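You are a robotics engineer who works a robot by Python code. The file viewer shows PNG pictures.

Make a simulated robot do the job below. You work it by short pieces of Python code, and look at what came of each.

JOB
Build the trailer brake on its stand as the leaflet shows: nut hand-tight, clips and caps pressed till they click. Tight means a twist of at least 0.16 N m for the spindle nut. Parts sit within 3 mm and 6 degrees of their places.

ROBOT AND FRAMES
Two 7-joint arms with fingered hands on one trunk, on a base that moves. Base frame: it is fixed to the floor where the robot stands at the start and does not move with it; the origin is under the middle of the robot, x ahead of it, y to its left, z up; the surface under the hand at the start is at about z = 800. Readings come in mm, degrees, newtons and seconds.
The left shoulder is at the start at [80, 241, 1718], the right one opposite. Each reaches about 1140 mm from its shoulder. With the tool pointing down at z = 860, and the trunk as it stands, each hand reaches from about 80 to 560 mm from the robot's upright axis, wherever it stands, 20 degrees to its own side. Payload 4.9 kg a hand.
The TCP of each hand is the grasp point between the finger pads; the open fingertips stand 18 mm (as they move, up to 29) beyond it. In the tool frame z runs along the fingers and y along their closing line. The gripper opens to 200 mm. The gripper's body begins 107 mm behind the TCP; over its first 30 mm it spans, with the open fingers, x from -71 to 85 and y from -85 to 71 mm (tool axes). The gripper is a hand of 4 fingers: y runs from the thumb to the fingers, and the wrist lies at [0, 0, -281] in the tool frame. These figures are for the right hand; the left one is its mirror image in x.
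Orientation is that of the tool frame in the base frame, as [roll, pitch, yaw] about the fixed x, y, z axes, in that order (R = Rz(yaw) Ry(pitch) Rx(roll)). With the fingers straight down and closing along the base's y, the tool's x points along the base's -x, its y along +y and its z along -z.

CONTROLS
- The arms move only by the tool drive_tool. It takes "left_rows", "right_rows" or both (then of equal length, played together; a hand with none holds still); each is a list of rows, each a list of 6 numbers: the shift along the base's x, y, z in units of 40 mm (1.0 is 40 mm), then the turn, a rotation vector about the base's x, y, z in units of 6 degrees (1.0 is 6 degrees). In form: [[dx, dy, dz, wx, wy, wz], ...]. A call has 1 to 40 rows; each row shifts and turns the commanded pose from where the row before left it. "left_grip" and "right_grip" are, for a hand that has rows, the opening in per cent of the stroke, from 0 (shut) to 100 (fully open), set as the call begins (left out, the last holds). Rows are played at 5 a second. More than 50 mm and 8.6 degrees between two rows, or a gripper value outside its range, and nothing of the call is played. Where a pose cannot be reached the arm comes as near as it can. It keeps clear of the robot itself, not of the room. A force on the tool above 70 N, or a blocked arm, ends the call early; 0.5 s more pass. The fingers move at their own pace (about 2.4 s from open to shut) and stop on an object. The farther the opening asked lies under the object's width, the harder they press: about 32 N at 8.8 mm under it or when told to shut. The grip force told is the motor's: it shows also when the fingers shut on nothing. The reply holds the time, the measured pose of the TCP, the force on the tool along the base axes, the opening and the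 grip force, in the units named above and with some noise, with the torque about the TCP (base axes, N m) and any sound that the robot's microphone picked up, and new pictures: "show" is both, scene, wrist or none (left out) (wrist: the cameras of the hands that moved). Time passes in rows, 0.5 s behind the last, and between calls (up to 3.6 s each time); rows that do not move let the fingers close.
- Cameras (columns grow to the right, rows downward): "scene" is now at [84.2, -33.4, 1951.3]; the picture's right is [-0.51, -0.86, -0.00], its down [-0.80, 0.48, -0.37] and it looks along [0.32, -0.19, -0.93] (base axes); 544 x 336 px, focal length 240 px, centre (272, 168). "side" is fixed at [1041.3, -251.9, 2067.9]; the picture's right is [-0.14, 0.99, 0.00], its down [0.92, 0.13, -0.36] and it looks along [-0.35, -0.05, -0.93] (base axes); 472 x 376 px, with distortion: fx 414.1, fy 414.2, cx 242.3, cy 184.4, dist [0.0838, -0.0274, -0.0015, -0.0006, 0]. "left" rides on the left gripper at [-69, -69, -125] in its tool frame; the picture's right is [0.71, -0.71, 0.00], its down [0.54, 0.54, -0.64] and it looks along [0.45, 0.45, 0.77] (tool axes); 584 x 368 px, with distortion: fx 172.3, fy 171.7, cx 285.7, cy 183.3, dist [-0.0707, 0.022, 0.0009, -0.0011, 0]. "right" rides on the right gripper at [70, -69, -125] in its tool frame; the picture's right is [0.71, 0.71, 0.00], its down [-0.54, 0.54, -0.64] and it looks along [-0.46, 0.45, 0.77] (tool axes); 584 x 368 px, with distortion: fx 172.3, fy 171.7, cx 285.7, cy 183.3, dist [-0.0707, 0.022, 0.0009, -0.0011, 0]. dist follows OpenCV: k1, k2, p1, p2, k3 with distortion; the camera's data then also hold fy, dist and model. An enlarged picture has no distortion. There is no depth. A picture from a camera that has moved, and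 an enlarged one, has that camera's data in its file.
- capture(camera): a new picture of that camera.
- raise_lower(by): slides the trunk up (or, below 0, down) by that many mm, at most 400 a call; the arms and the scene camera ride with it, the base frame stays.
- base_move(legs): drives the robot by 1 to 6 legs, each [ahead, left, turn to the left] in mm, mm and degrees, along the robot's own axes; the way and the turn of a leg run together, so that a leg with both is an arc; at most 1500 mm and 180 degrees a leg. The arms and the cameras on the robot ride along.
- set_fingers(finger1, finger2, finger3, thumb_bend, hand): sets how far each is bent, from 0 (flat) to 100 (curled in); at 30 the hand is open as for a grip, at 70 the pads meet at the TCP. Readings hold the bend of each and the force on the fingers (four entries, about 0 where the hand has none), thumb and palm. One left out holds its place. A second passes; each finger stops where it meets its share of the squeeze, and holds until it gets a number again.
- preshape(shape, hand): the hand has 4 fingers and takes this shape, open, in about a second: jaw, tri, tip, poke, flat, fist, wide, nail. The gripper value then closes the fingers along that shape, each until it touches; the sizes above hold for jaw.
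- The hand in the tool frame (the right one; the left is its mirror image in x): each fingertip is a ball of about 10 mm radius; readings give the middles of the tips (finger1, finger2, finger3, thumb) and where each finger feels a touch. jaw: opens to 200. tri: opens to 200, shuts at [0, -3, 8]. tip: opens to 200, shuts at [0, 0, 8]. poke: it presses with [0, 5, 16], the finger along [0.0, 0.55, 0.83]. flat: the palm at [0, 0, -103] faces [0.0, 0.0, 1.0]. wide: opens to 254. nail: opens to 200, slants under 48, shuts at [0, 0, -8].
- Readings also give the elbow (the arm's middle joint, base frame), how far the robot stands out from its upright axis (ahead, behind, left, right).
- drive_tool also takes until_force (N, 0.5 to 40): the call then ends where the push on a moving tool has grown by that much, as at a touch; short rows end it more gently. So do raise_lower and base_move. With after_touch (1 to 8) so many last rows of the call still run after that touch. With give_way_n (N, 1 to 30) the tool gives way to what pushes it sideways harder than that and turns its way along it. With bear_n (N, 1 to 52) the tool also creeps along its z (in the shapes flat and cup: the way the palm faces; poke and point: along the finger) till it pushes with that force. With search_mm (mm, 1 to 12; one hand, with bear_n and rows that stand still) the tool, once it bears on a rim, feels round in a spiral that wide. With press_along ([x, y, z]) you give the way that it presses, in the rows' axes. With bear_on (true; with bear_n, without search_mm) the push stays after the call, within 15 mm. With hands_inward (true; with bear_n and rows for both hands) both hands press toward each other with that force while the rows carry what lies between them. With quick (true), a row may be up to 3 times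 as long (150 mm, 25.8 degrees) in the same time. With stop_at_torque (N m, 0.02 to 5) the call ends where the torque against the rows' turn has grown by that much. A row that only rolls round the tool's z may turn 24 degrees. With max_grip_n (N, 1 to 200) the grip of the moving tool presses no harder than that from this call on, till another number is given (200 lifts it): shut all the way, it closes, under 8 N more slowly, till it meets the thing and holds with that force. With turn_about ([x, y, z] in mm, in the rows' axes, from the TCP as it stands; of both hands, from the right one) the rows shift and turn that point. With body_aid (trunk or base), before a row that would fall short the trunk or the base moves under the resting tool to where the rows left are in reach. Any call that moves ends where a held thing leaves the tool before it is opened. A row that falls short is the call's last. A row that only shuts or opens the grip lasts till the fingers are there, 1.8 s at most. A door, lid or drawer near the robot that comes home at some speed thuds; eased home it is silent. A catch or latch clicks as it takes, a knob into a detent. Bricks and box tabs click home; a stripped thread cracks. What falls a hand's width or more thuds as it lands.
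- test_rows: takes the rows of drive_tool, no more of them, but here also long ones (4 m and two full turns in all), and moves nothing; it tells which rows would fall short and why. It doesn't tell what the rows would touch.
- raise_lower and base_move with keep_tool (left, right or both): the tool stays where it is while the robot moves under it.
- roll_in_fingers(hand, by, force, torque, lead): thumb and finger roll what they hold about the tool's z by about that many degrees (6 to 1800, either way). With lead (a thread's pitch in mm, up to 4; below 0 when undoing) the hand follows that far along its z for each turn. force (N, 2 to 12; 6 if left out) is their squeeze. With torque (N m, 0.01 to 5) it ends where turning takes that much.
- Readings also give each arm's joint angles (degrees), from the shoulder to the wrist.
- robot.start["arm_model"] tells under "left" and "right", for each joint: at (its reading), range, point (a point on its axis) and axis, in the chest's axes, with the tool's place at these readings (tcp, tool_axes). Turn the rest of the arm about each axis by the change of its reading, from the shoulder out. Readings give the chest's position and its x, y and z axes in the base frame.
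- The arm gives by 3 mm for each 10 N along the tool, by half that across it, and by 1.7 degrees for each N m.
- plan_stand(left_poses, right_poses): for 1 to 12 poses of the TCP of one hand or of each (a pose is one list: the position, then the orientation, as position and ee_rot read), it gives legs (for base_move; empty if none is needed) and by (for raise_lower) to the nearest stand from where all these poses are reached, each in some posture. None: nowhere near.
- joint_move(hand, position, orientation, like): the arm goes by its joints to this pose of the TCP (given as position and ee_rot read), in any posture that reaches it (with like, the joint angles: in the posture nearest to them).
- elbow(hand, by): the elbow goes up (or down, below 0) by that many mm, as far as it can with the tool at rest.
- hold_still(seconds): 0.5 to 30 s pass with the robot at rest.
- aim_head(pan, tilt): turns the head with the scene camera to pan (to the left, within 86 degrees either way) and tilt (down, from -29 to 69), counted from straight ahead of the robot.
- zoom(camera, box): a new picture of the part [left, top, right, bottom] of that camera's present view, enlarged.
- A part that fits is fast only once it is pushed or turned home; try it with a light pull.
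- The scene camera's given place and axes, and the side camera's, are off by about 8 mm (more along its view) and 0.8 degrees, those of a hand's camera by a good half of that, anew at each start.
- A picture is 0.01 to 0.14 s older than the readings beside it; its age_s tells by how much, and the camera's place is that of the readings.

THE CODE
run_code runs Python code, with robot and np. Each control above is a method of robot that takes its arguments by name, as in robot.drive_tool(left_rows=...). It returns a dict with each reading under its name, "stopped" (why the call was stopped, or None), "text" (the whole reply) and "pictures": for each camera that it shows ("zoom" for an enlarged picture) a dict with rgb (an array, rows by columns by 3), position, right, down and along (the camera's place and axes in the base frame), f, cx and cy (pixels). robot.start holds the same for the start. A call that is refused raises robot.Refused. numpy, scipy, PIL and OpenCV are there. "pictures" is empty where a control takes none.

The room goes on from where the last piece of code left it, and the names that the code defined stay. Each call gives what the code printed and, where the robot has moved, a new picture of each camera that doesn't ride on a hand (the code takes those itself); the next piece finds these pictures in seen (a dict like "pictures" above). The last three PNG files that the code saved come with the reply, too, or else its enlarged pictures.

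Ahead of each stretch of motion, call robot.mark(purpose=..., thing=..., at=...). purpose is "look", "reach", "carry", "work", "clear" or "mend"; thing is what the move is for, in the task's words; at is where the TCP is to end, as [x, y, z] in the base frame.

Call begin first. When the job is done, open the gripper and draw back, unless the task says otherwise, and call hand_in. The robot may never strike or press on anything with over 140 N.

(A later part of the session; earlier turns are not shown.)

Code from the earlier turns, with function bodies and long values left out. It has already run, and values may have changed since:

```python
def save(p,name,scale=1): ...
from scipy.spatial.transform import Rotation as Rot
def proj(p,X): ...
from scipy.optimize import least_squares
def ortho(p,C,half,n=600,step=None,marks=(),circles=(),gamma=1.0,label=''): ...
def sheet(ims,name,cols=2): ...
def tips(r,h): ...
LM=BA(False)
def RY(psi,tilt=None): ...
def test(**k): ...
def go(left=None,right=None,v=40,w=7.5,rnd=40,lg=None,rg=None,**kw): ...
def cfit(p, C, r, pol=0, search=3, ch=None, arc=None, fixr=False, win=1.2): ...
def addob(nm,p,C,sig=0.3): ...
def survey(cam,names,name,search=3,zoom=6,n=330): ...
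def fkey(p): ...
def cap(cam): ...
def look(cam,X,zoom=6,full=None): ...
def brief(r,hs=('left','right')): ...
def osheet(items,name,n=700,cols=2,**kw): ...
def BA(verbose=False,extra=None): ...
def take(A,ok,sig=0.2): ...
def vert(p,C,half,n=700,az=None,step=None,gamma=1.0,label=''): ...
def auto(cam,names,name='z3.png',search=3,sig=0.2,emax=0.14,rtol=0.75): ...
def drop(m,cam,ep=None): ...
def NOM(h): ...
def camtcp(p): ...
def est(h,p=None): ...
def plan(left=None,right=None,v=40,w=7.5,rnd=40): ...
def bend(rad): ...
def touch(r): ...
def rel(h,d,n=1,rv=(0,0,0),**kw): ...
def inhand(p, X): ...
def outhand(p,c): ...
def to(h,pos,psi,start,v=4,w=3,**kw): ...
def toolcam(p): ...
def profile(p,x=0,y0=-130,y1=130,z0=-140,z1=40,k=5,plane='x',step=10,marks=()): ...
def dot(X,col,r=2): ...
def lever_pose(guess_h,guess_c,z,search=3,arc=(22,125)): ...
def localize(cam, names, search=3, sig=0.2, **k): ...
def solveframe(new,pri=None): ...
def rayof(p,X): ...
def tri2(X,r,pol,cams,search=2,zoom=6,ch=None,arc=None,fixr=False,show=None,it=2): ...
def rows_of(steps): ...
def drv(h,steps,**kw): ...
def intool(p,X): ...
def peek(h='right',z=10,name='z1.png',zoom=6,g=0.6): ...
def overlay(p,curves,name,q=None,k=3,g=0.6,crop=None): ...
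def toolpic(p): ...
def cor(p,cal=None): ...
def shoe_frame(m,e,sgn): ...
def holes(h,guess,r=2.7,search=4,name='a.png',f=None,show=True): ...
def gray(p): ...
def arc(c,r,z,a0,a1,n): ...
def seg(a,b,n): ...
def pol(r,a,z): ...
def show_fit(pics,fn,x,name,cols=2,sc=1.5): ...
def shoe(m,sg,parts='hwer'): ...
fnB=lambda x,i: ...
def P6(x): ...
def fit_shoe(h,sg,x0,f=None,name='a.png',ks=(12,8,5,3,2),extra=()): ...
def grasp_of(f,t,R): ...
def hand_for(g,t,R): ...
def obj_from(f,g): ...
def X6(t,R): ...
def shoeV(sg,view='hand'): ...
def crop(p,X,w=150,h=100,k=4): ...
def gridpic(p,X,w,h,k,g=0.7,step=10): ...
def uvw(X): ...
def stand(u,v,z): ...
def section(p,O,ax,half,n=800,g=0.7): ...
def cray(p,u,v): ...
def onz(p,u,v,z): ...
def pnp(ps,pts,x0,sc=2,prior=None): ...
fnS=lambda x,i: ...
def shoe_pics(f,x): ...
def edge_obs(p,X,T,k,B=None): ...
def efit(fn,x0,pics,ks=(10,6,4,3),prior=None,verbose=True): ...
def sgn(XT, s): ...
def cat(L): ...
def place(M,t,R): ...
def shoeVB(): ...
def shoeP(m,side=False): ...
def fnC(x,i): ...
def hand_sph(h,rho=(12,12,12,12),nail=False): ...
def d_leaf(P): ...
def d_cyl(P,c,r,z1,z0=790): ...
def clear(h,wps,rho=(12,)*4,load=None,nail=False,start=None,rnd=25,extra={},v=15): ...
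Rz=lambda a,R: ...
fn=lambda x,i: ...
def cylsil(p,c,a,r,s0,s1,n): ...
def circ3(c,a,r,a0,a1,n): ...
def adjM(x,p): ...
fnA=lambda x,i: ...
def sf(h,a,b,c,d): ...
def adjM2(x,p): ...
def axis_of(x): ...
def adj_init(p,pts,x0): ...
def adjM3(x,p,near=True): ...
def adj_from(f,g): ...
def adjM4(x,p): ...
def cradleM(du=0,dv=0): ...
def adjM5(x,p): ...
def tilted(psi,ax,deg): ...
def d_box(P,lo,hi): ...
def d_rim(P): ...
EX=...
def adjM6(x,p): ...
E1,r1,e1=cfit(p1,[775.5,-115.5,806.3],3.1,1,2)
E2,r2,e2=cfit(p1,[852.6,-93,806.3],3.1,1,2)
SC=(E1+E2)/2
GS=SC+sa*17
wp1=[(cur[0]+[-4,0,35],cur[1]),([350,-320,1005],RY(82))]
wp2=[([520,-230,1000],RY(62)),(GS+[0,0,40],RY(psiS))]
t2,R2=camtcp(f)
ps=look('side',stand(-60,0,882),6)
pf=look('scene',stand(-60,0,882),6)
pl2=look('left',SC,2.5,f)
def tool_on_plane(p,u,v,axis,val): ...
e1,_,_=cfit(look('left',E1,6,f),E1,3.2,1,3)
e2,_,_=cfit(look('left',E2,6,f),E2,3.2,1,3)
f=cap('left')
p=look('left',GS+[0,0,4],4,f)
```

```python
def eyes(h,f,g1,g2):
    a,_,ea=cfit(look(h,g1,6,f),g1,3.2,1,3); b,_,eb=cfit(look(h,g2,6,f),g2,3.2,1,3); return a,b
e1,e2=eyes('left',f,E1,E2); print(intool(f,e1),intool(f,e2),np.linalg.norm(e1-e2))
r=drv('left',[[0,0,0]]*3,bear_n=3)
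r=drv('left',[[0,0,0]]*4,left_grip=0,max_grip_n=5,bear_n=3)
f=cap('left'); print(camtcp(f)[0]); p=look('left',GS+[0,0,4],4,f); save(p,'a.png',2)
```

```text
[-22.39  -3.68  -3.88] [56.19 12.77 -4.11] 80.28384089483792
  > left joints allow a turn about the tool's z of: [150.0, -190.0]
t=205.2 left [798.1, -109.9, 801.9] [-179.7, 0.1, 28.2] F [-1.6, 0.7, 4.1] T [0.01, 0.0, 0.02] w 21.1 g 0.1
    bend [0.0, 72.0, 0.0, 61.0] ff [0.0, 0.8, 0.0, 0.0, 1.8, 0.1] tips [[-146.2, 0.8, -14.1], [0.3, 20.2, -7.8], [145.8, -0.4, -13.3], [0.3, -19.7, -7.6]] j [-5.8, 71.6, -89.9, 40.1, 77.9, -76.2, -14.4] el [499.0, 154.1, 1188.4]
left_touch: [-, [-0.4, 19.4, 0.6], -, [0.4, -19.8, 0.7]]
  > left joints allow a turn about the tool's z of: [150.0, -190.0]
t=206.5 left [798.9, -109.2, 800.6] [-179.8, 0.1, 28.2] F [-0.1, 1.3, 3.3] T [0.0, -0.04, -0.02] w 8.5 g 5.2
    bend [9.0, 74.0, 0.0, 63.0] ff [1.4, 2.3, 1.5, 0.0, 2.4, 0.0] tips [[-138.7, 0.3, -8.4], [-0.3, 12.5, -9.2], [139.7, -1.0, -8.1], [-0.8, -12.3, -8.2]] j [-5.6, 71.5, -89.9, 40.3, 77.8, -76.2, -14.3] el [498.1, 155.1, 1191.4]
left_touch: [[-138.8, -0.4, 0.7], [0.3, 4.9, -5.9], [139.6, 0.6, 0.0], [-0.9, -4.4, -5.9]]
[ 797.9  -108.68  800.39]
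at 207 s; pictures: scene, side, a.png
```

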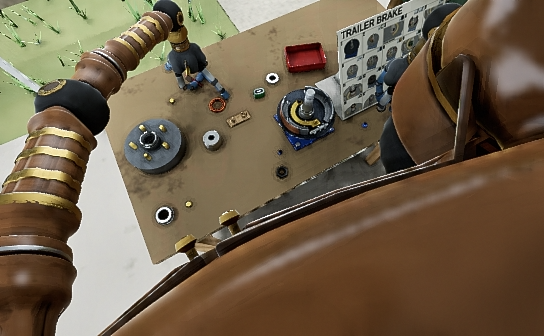

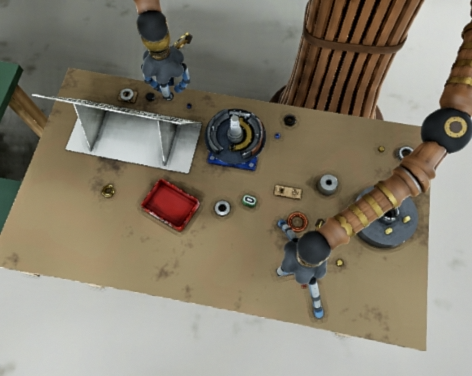

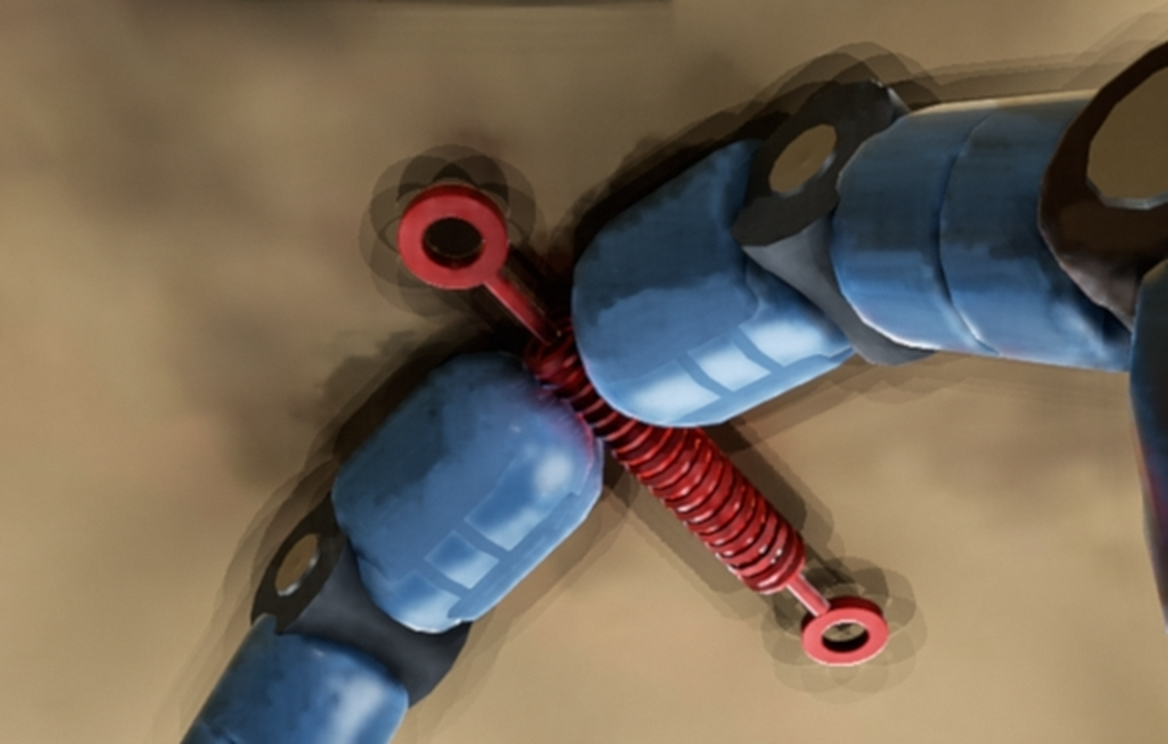

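```python
e1,e2=eyes('left',f,E1,E2+[0,3,0]); print(intool(f,e1),intool(f,e2),np.linalg.norm(e1-e2))
c1,c2=inhand(f,e1),inhand(f,e2)
robot.mark(purpose='carry',thing='red return spring',at=[479,-382,884])
r=drv('left',[[0,0,4],[0,0,8],[0,0,8],[0,0,8]])
f=cap('left'); t2,R2=camtcp(f); print(t2); p=look('left',t2+[0,0,4],4,f); save(p,'a.png',2)
ps=look('side',t2,6); pf=look('scene',t2,6); save(ps,'b.png',2); save(pf,'c.png',2)
```

```text
[-22.72  -2.63  -5.88] [56.87  7.46 -5.98] 80.22323905593281
  > left joints allow a turn about the tool's z of: [160.0, -180.0]
t=207.8 left [797.3, -110.0, 829.0] [-179.8, 0.1, 28.2] F [0.3, -0.5, -0.1] T [-0.01, -0.01, -0.01] w 8.1 g 5.1
    bend [22.0, 74.0, 22.0, 64.0] ff [0.0, 1.9, 0.0, 0.0, 1.6, 0.0] tips [[-121.2, 0.0, 4.4], [0.2, 11.9, -10.2], [122.7, -0.2, 3.5], [-0.5, -11.0, -8.6]] j [-3.9, 73.0, -89.2, 44.5, 77.4, -78.6, -12.2] el [508.2, 170.7, 1200.8]
left_touch: [-, [1.8, 5.1, -3.2], -, [1.1, -4.7, -4.6]]
[ 796.33 -110.57  827.68]
at 208 s; pictures: scene, side, a.png, b.png, c.png
```

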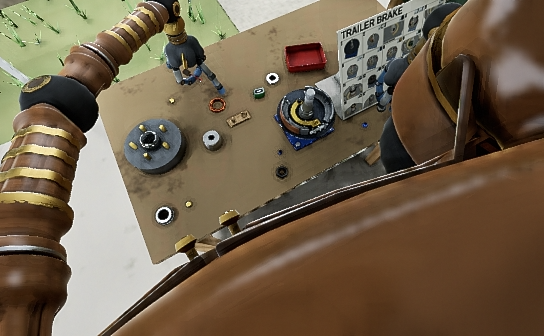

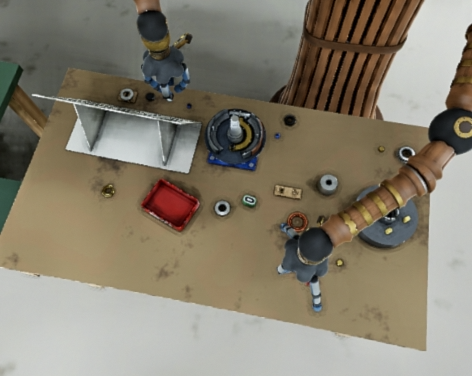

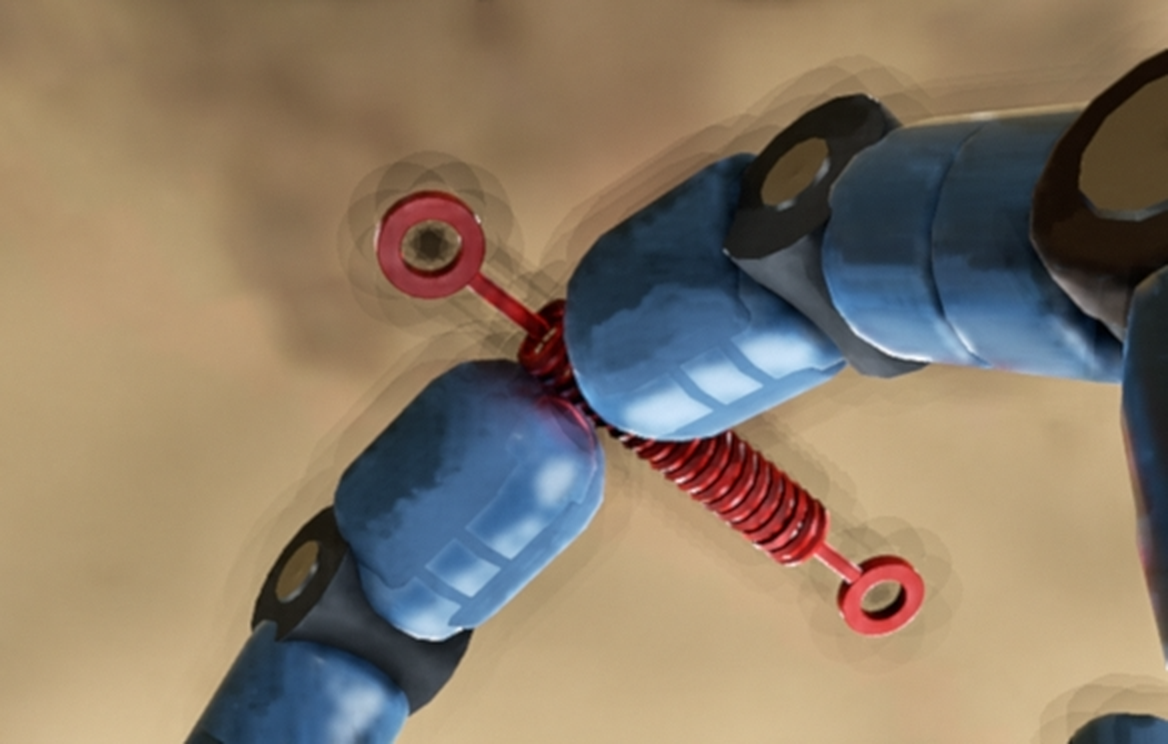

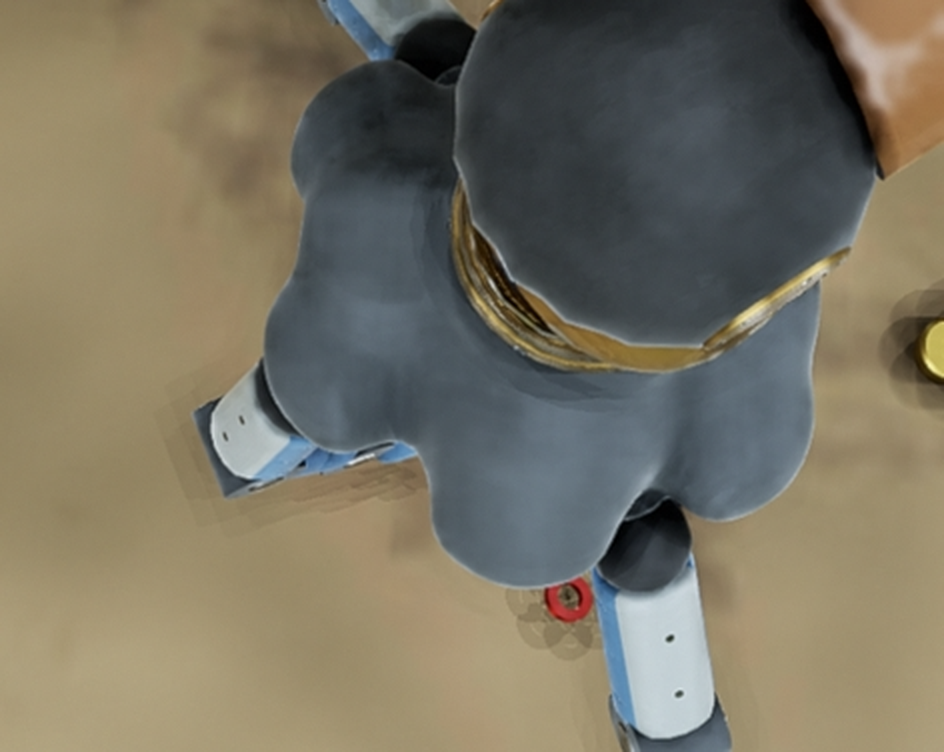

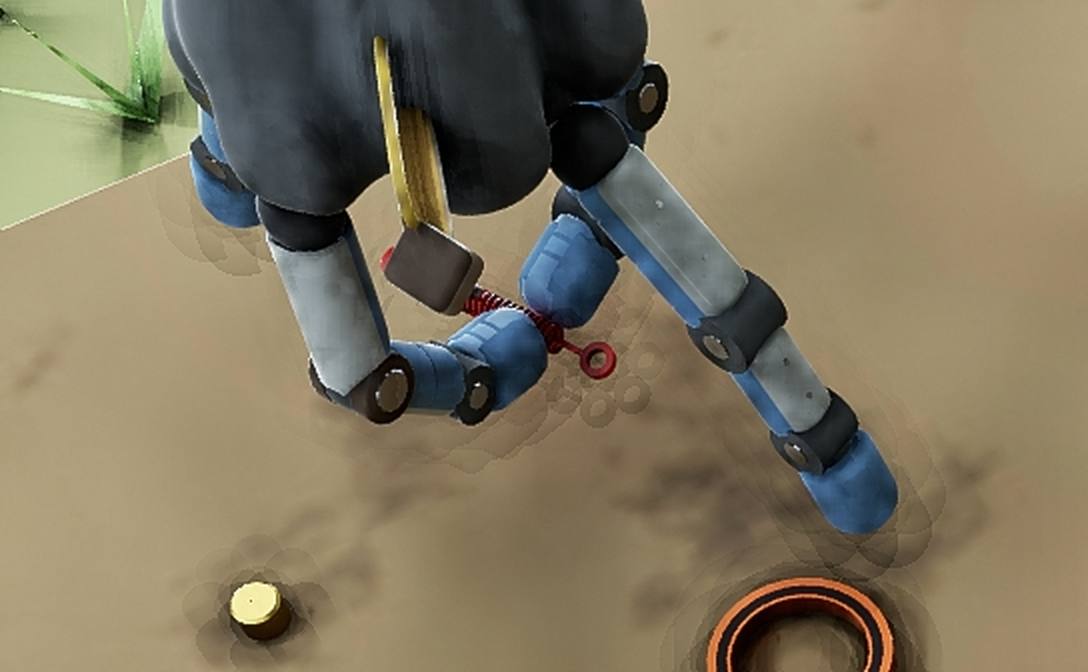

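```python
def sprM(top=0.9):
    L=[]
    for s in (-40.15,40.15):
        a0=200 if s>0 else 20
        L+=[arc((s,0),6.0,top,a0,a0+320,26),arc((s,0),3.2,top,0,345,20)]
    return cat(L)
def PS(x): return np.array(x[:3]),Rot.from_euler('ZYX',[x[3],x[4],x[5]],degrees=True)
def red(p):
    q=dict(p); a=p['rgb'].astype(float); g=np.clip(a[...,0]-1.0*a[...,1],0,255)*1.5; q['rgb']=np.repeat(np.clip(g,0,255)[...,None],3,2).astype(np.uint8); q.pop('g_',None); return q
SM=sprM(); fnP=lambda x,i: place(SM,*PS(x))
def spr_pnp(obs,x0,prior=(10,10,3,20,10,20)):
    def f_(x):
        t,R=PS(x); return np.concatenate([proj(cor(p_),t+R.apply([s,0,0.9]))[0]-(np.array(u)/2-0.5) for p_,s,u in obs]+[(x-x0)/np.array(prior)])
    s=least_squares(f_,x0); print('pnp',s.x,np.round(s.fun,1)); return s.x
x0=np.r_[t2+R2.apply([17,0,-3]),28,0,0]
x1=spr_pnp([(p,-40.15,(431,245)),(p,40.15,(881,596)),(pf,-40.15,(597,359)),(ps,40.15,(569,599))],x0)
pics=[look('left',x1[:3]+PS(x1)[1].apply([s,0,0]),6,f) for s in (-40,40)]+[pf,ps]
xs1=efit(fnP,x1,[red(q) for q in pics],ks=(8,6,4,3,2)); show_fit(pics[:2],fnP,xs1,'a.png',cols=1,sc=2)
t,R=PS(xs1); gS=grasp_of(f,t,R); print(gS[0],(Rot.from_euler('x',180,degrees=True)*gS[1]).as_euler('ZYX',degrees=True))
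```

```text
pnp [ 810.93 -102.33  829.03   28.21    1.14   -0.02] [ 0.9  0.6  0.8 -0.1  1.6  0.4 -1.9 -1.5 -0.   0.  -0.5  0.   0.1 -0. ]
efit [ 810.63 -102.4   830.18   28.07    1.09  -16.45] med px 0.53 n 204
[16.45 -0.43 -2.56] [ -0.22   0.89 -16.61]
at 208 s; pictures: a.png
```

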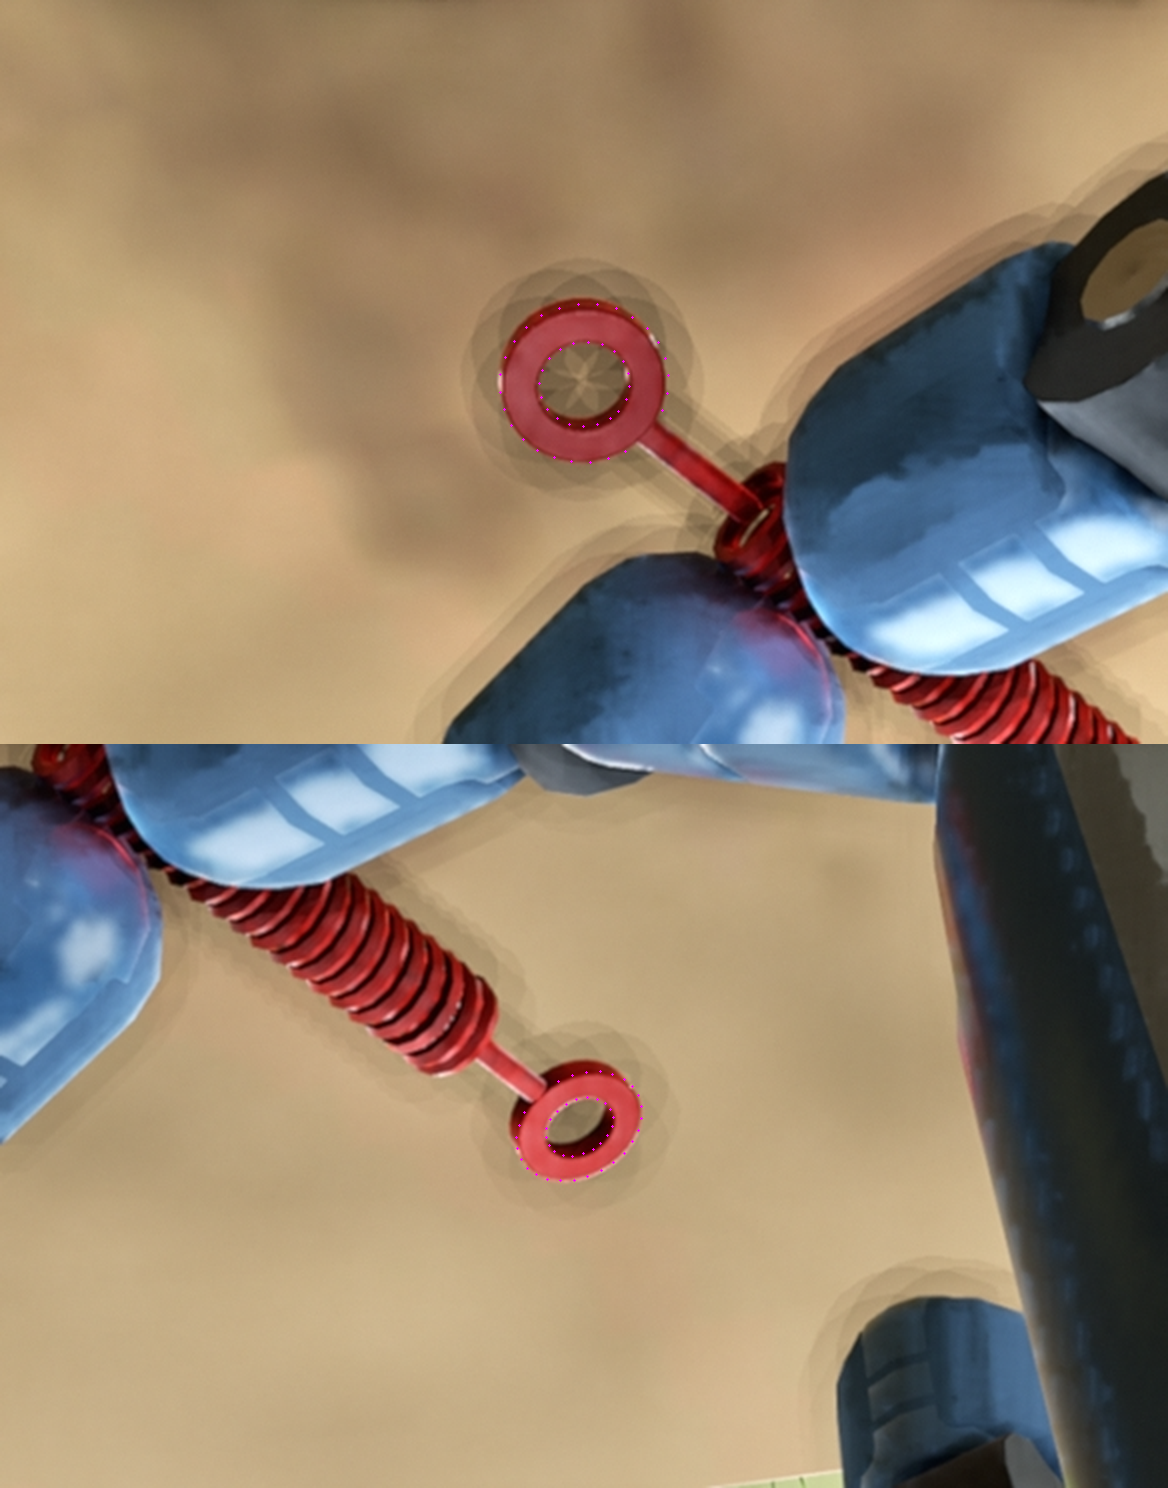

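```python
FL=LM['FL_top'].copy(); FR_=LM['FR_top'].copy(); MID=(FL+FR_)/2; va=(FL-FR_); va[2]=0; va/=np.linalg.norm(va); yawS=np.degrees(np.arctan2(va[1],va[0])); print(MID,yawS)
def spr_target(z,tau):
    R=Rot.from_euler('ZYX',[yawS,0,tau-16.5],degrees=True); return hand_for(gS,np.r_[MID[:2],z],R)
for tau in (16.5,20,24,28):
    th,Rh=spr_target(887,tau); print('tau',tau,th,Rh.apply([0,0,-1.]))
    clear('left',[(th,Rh)],rho=(122,11.5,122,11.5),nail=True,start=(th+[0,0,22],Rh),extra={'plate':EX['plate']})
```

```text
[ 479.72 -364.7   893.54] 87.60460820963432
tau 16.5 [ 478.7  -381.09  884.16] [ 0.28 -0.03  0.96]
('hand', 'leaf') 27.2 tcp [ 479. -381.  906.] pt [-96.   0. -60.]
('hand', 'spindle') -5.2 tcp [ 479. -381.  906.] pt [  0. -66. -52.]
('hand', 'shoes') 8.1 tcp [ 479. -381.  884.] pt [  0. -12.  -8.]
('hand', 'pins') 1.3 tcp [ 479. -381.  884.] pt [  0. -12.  -8.]
('hand', 'plate') 7.5 tcp [ 479. -381.  884.] pt [ 0. 12. -8.]
tau 20 [ 478.53 -381.08  884.19] [ 0.34 -0.03  0.94]
('hand', 'leaf') 30.2 tcp [ 479. -381.  906.] pt [-96.   0. -60.]
('hand', 'spindle') -2.7 tcp [ 479. -381.  906.] pt [  0. -66. -52.]
('hand', 'shoes') 8.3 tcp [ 479. -381.  884.] pt [  0. -12.  -8.]
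('hand', 'pins') 1.7 tcp [ 479. -381.  884.] pt [  0. -12.  -8.]
('hand', 'plate') 5.8 tcp [ 479. -381.  884.] pt [  0.  34. -15.]
tau 24 [ 478.33 -381.07  884.23] [ 0.41 -0.03  0.91]
('hand', 'leaf') 25.6 tcp [ 478. -381.  884.] pt [ -74.  -73. -135.]
('hand', 'spindle') 0.8 tcp [ 478. -381.  906.] pt [  0. -66. -52.]
('hand', 'shoes') 8.6 tcp [ 478. -381.  884.] pt [  0. -12.  -8.]
('hand', 'pins') 2.2 tcp [ 478. -381.  884.] pt [  0. -12.  -8.]
('hand', 'plate') 3.1 tcp [ 478. -381.  884.] pt [  0.  40. -17.]
tau 28 [ 478.14 -381.06  884.29] [ 0.47 -0.04  0.88]
('hand', 'leaf') 21.8 tcp [ 478. -381.  884.] pt [ -74.  -73. -135.]
('hand', 'spindle') 4.8 tcp [ 478. -381.  895.] pt [  0. -66. -52.]
('hand', 'shoes') 8.9 tcp [ 478. -381.  884.] pt [  0. -12.  -8.]
('hand', 'pins') 2.6 tcp [ 478. -381.  884.] pt [  0. -12.  -8.]
('hand', 'plate') 0.2 tcp [ 478. -381.  884.] pt [  0.  40. -17.]
at 208 s; pictures: none, as the robot has not moved
```

```python
th,Rh=spr_target(899.5,25)
LSp=np.array([np.r_[gS[0]+gS[1].apply([s,0,0]),6] for s in np.linspace(-40,40,9)])
Rm=Rot.from_rotvec(np.array([0,1,0])*np.radians(8))*RY(50)
wp=[([735,-185,895],Rm),(th+[75,25,28],Rh),(th+[4,0,20],Rh),(th,Rh)]
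clear('left',wp,rho=(122,11.5,122,11.5),nail=True,load=LSp,rnd=20,extra={'red':lambda P:d_cyl(P,(668,-545),125,842),'mag':lambda P:d_cyl(P,(615,-287),25,830),'gc':lambda P:d_cyl(P,(524,-46),30,840)})
test(left=wp,rnd=20,v=28,w=5)
```

```text
('hand', 'leaf') 27.8 tcp [ 478. -381.  897.] pt [ -74.  -73. -135.]
('hand', 'spindle') 1.8 tcp [ 478. -381.  897.] pt [  0. -66. -52.]
('hand', 'shoes') 12.0 tcp [ 478. -381.  897.] pt [ 0. 12. -8.]
('hand', 'pins') 11.7 tcp [ 478. -381.  897.] pt [  0. -12.  -8.]
('hand', 'red') 69.5 tcp [ 582. -329.  920.] pt [-122.    0.    1.]
('hand', 'mag') 54.8 tcp [ 758. -157.  870.] pt [-122.    0.    1.]
('hand', 'gc') 153.7 tcp [ 604. -308.  916.] pt [122.   0.   1.]
('load', 'leaf') 98.1 tcp [ 481. -381.  910.] pt [-24.  -1.  -3.]
('load', 'spindle') 30.5 tcp [ 478. -381.  897.] pt [16. -0. -3.]
('load', 'shoes') 3.5 tcp [ 479. -381.  900.] pt [56. -0. -2.]
('load', 'pins') -0.1 tcp [ 478. -381.  897.] pt [56. -0. -2.]
('load', 'red') 109.5 tcp [ 560. -349.  923.] pt [-24.  -1.  -3.]
('load', 'mag') 77.1 tcp [ 658. -257.  908.] pt [-24.  -1.  -3.]
('load', 'gc') 197.8 tcp [ 647. -267.  909.] pt [56. -0. -2.]
20 rows: every row is in reach
left fingertips at the last pose, as now bent (base frame): [[473.0, -501.0, 890.0], [495.0, -381.0, 900.0], [484.0, -258.0, 896.0], [473.0, -380.0, 909.0]]
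at 208 s; pictures: scene, side
```

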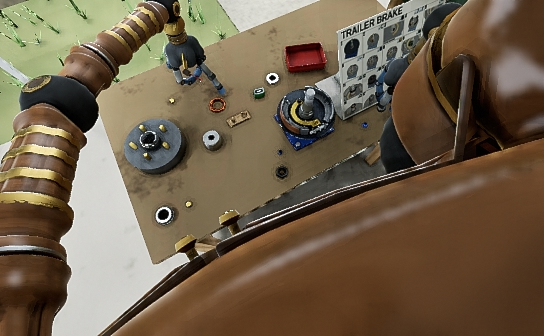

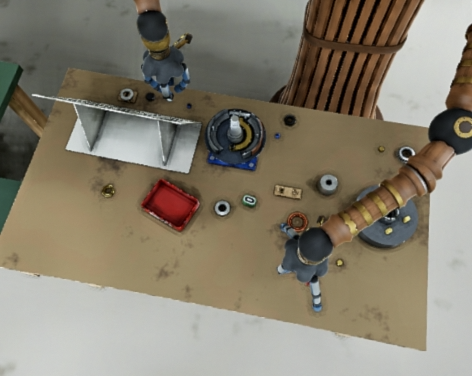

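```python
wp=[([735,-185,895],Rm),(th+[75,25,30],Rh),(th+[10,0,20],Rh),(th+[1.5,0,9],Rh)]
r=go(left=wp,rnd=20,v=28,w=5); touch(r)
f=cap('left'); t2,R2=camtcp(f); print(t2)
def XS(t,R): return np.r_[t,R.as_euler('ZYX',degrees=True)]
x0=XS(*obj_from(f,gS)); print(x0)
ps=look('side',x0[:3],6); pf=look('scene',x0[:3],6)
pics=[look('left',x0[:3]+PS(x0)[1].apply([s,0,-6]),6,f) for s in (-40,40)]+[pf,ps]
show_fit(pics[:2],fnP,x0,'a.png',cols=1,sc=2); show_fit(pics[2:],fnP,x0,'b.png',cols=1,sc=2)
```

```text
> left joints allow a turn about the tool's z of: [240.0, -100.0]
t=212.0 left [481.2, -380.8, 904.5] [-155.1, -0.9, 87.6] F [0.3, -0.3, -0.2] T [0.0, 0.0, -0.02] w 7.6 g 5.5
    bend [22.0, 74.0, 22.0, 64.0] ff [0.0, 2.4, 0.0, 0.1, 2.2, 0.1] tips [[-121.2, 0.0, 4.4], [0.2, 11.9, -10.2], [120.7, -0.3, 4.2], [-0.5, -11.0, -8.6]] j [-30.5, 72.4, -76.8, 41.9, 91.5, -95.2, 69.1] el [430.8, -9.6, 1209.6]
left_touch: [-, [1.3, 4.4, -1.9], -, [0.8, -4.1, -2.9]]
[ 480.48 -379.19  905.45]
[ 481.89 -362.83  908.23   87.68   -0.08    8.27]
at 212 s; pictures: scene, side, a.png, b.png
```

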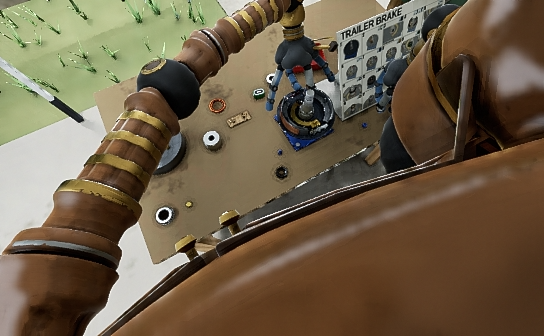

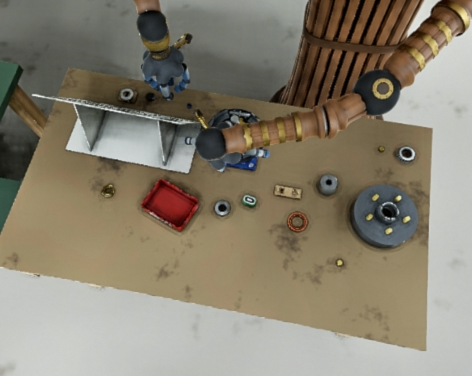

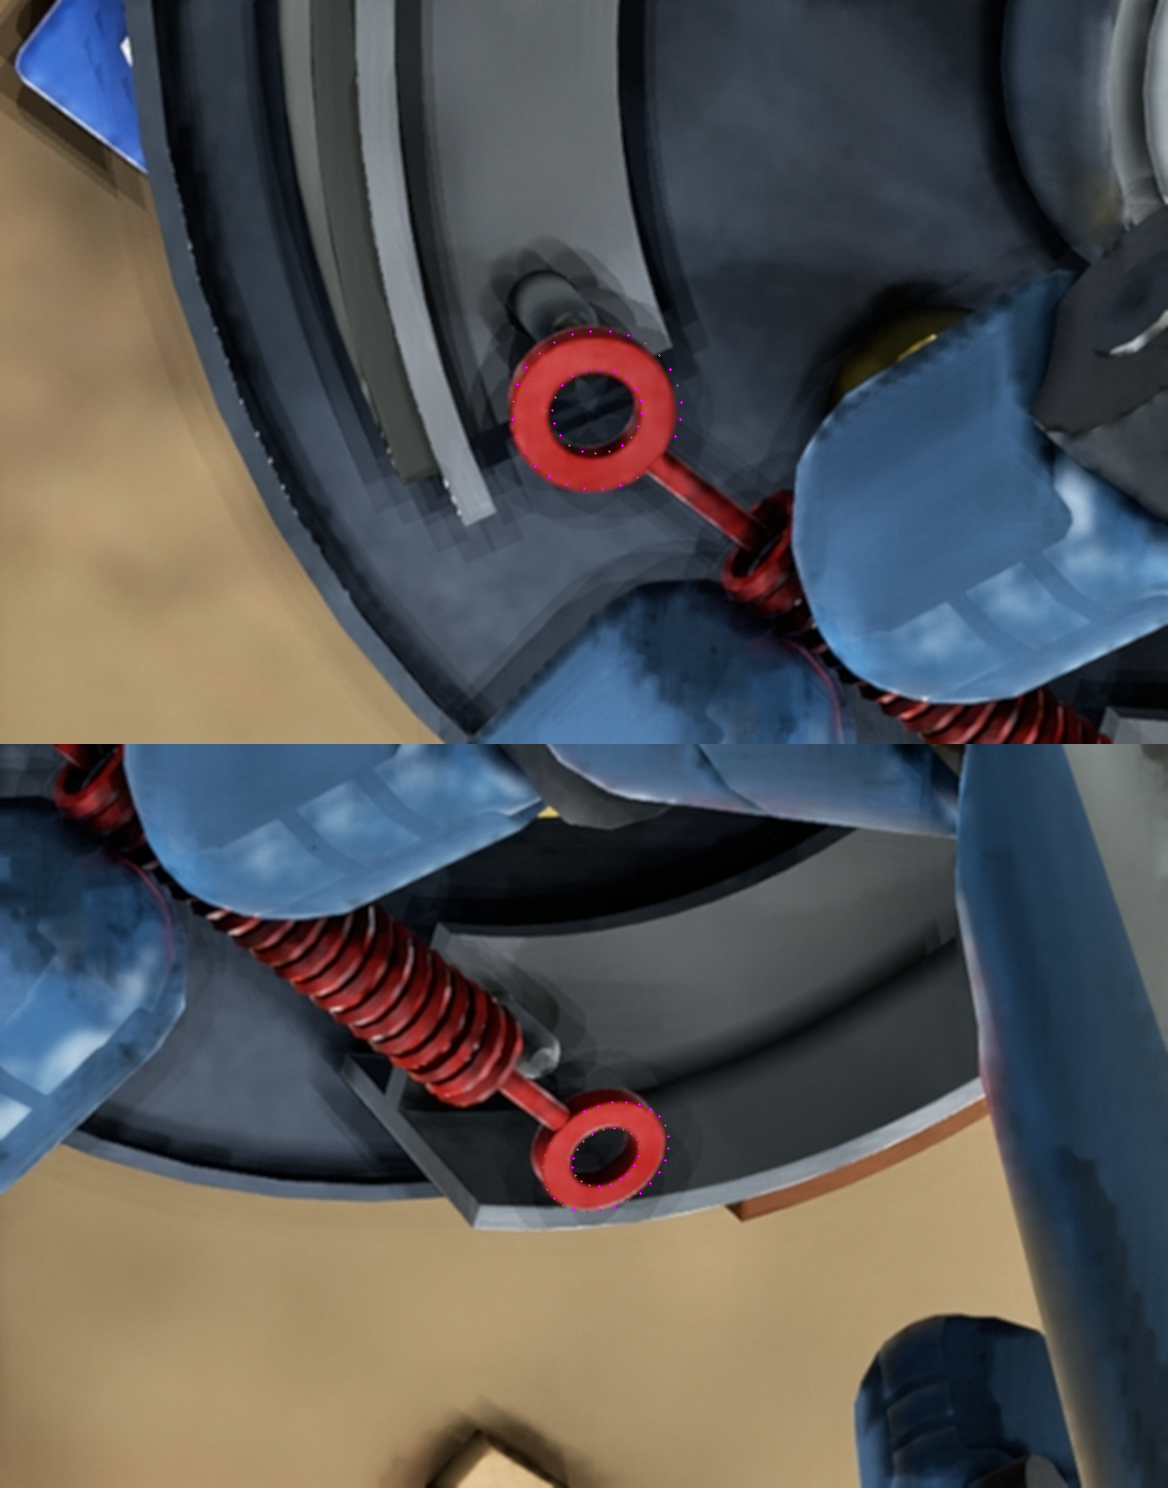

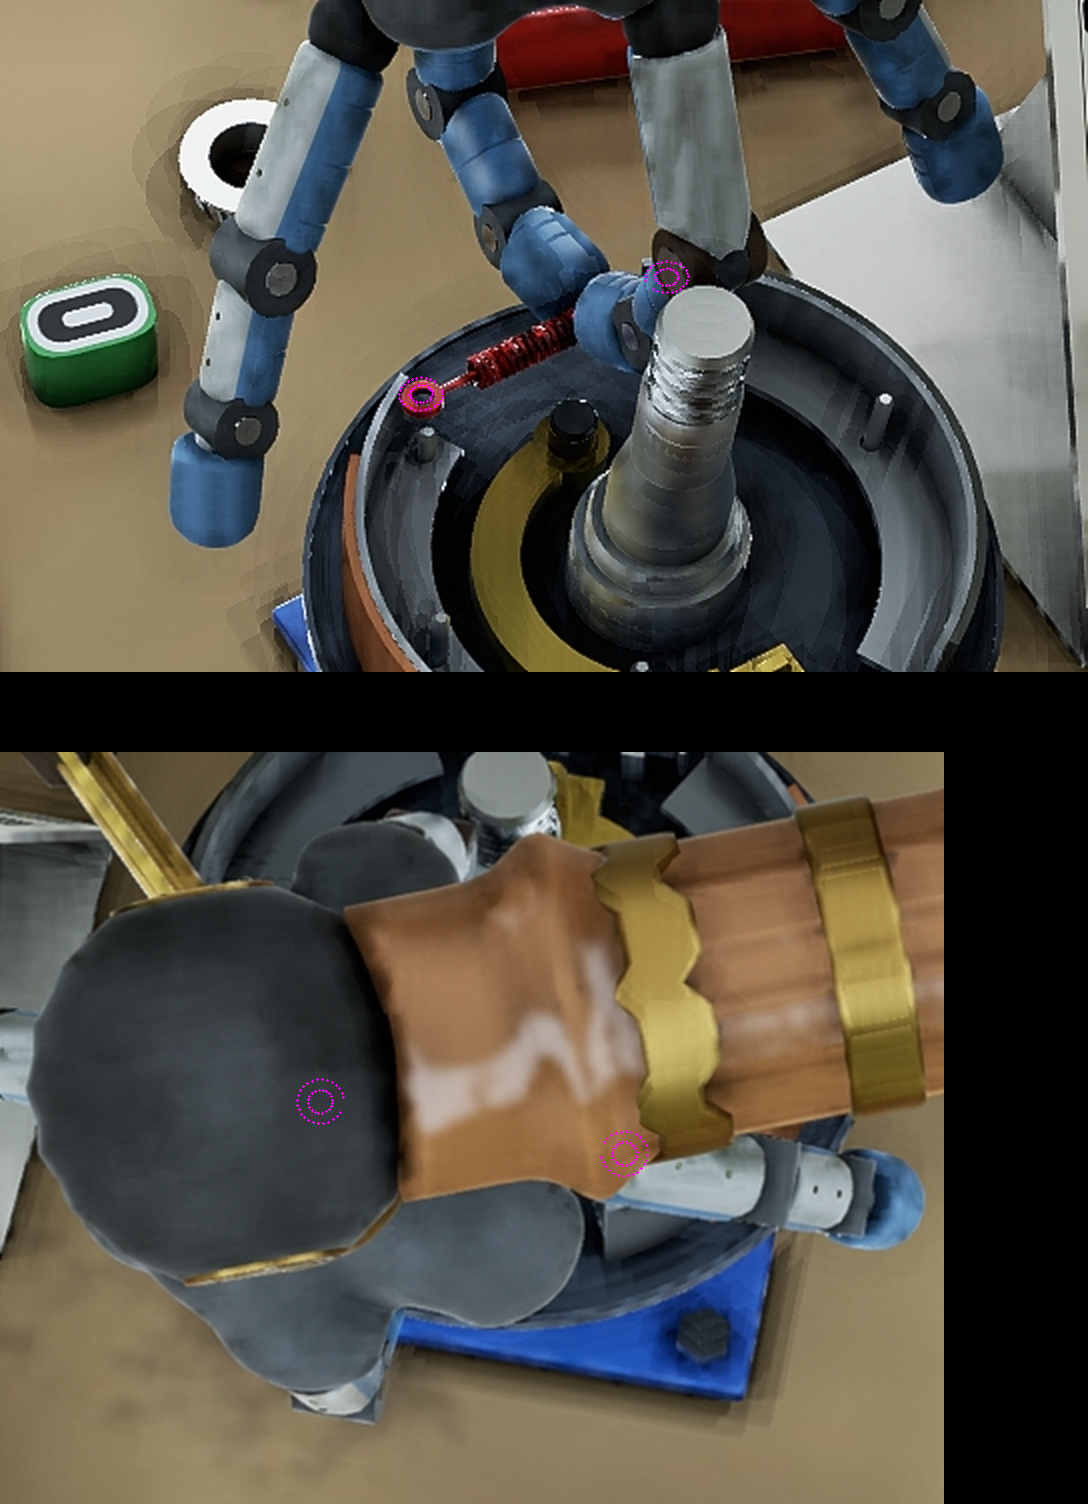

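```python
xs2=efit(fnP,x0,[red(q) for q in pics[:3]],ks=(5,4,3,2),prior=[2,2,1,2,1,5])
t,R=PS(xs2); eR,eL=t+R.apply([-40.15,0,0]),t+R.apply([40.15,0,0]); print('eyes',eR,eL)
ims=[ortho(pics[0],np.r_[FR_[:2],882.4],10,500,circles=[(np.r_[FR_[:2],882.4],2.4),(np.r_[FR_[:2],890],2.4)],gamma=0.6),ortho(pics[1],FL,10,500,circles=[(FL,1.65),(np.r_[FL[:2],882.4],2.4)],gamma=0.6),ortho(pf,FL,10,500,circles=[(FL,1.65),(np.r_[FL[:2],882.4],2.4)],gamma=0.7),ortho(pf,eL+[0,0,0.9],10,500,circles=[(eL+[0,0,.9],3.2),(eL+[0,0,.9],6)],gamma=0.8)]
for n in ('HR_top','HL_top'):
    p_=look('left',LM[n],6,f); ims.append(ortho(p_,LM[n],10,500,circles=[(LM[n],1.65),(np.r_[LM[n][:2],882.4],2.4)],gamma=0.6))
sheet(ims,'a.png',3)
```

```text
efit [ 482.21 -362.48  907.22   87.95   -0.31    9.12] med px 0.25 n 162
eyes [ 480.77 -402.6   907.  ] [ 483.64 -322.35  907.44]
at 212 s; pictures: a.png
```

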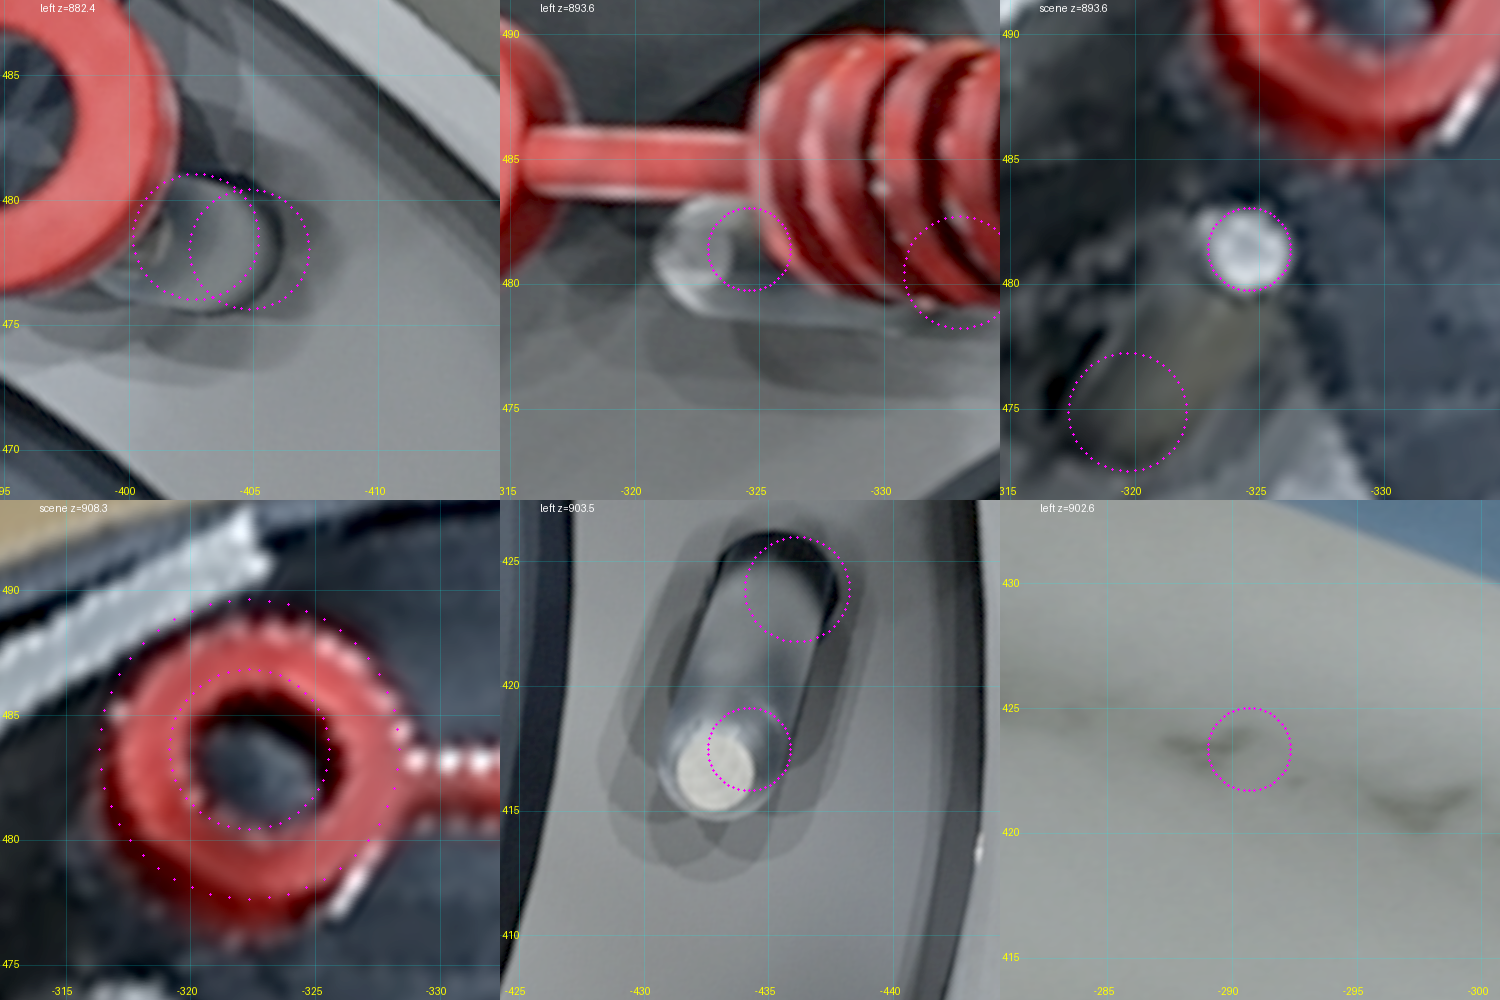

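```python
r=drv('left',[[-1.3,-0.35,-2.5,0,0,-0.12],[-1.0,-0.25,-4,0,0,-0.12],[-0.3,-0.1,-3.3]])
f=cap('left'); t2,R2=camtcp(f); print(t2)
x0=XS(*obj_from(f,gS)); x0[2]-=1.3
pics=[look('left',x0[:3]+PS(x0)[1].apply([s,0,-3]),6,f) for s in (-40,40)]; pf=look('scene',x0[:3],6)
def cr(p,X,w=100,h=75,k=3,g=0.7): return gridpic(p,X,w,h,k,g=g,step=1000)
sheet([cr(pics[0],FR_),cr(pics[1],FL),cr(pf,FL,40,30,7.5)],'a.png',3)
```

```text
> left joints allow a turn about the tool's z of: [240.0, -100.0]
t=213.1 left [480.1, -382.4, 894.8] [-155.1, -0.9, 87.6] F [0.0, 0.3, 0.4] T [-0.01, -0.03, -0.02] w 7.6 g 4.6
    bend [22.0, 74.0, 22.0, 64.0] ff [0.1, 2.5, 0.0, 0.0, 2.2, 0.0] tips [[-121.2, 0.0, 4.4], [0.2, 11.9, -10.2], [120.7, -0.3, 4.2], [-0.5, -11.0, -8.6]] j [-30.7, 72.6, -79.0, 41.3, 93.2, -93.9, 68.6] el [426.0, -12.9, 1206.9]
left_touch: [-, [1.6, 5.0, -1.8], -, [1.3, -3.7, -3.8]]
[ 479.29 -380.64  893.66]
at 213 s; pictures: scene, side, a.png
```

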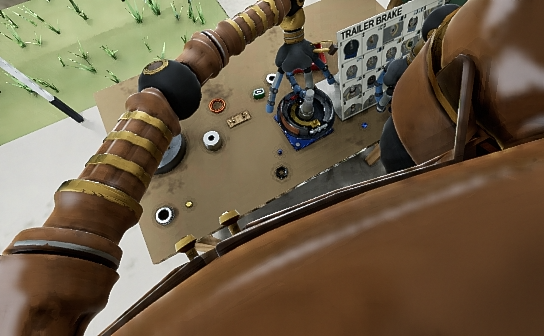

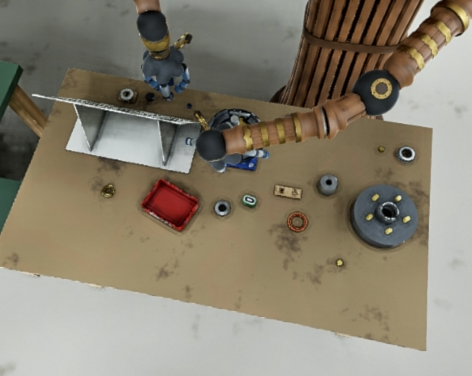

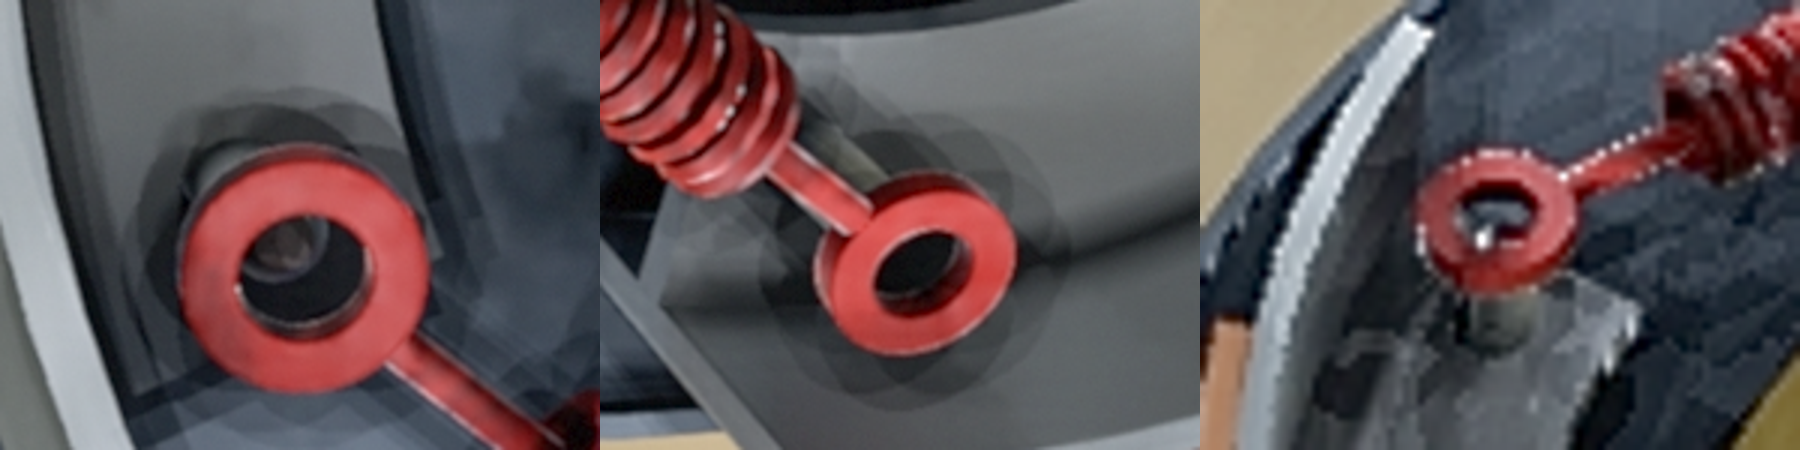

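```python
r=drv('left',[[0,0,-1.5]]*6+[[0,0,-1]],until_force=2)
f=cap('left'); t2,R2=camtcp(f); print(t2)
pics=[look('left',q-[0,0,5],6,f) for q in (FR_,FL)]; pf=look('scene',FL,6)
sheet([cr(pics[0],FR_-[0,0,5]),cr(pics[1],FL-[0,0,5]),cr(pf,FL-[0,0,5],40,30,7.5)],'a.png',3)
```

```text
> left joints allow a turn about the tool's z of: [240.0, -100.0]
t=214.8 left [477.2, -379.9, 885.3] [-155.0, -0.9, 87.4] F [-0.1, -1.1, 0.2] T [0.03, 0.01, 0.0] w 7.4 g 5.5
    bend [22.0, 74.0, 22.0, 64.0] ff [0.0, 2.2, 0.0, 0.0, 2.0, 0.0] tips [[-121.2, 0.0, 4.4], [-0.1, 12.4, -9.0], [120.7, -0.3, 4.2], [-0.5, -11.0, -8.6]] j [-31.0, 72.0, -79.0, 40.6, 92.9, -93.4, 68.0] el [426.0, -13.6, 1202.5]
left_touch: [-, [2.9, 4.9, -3.1], -, [1.1, -4.0, -3.2]]
[ 478.02 -379.53  885.1 ]
at 215 s; pictures: scene, side, a.png
```

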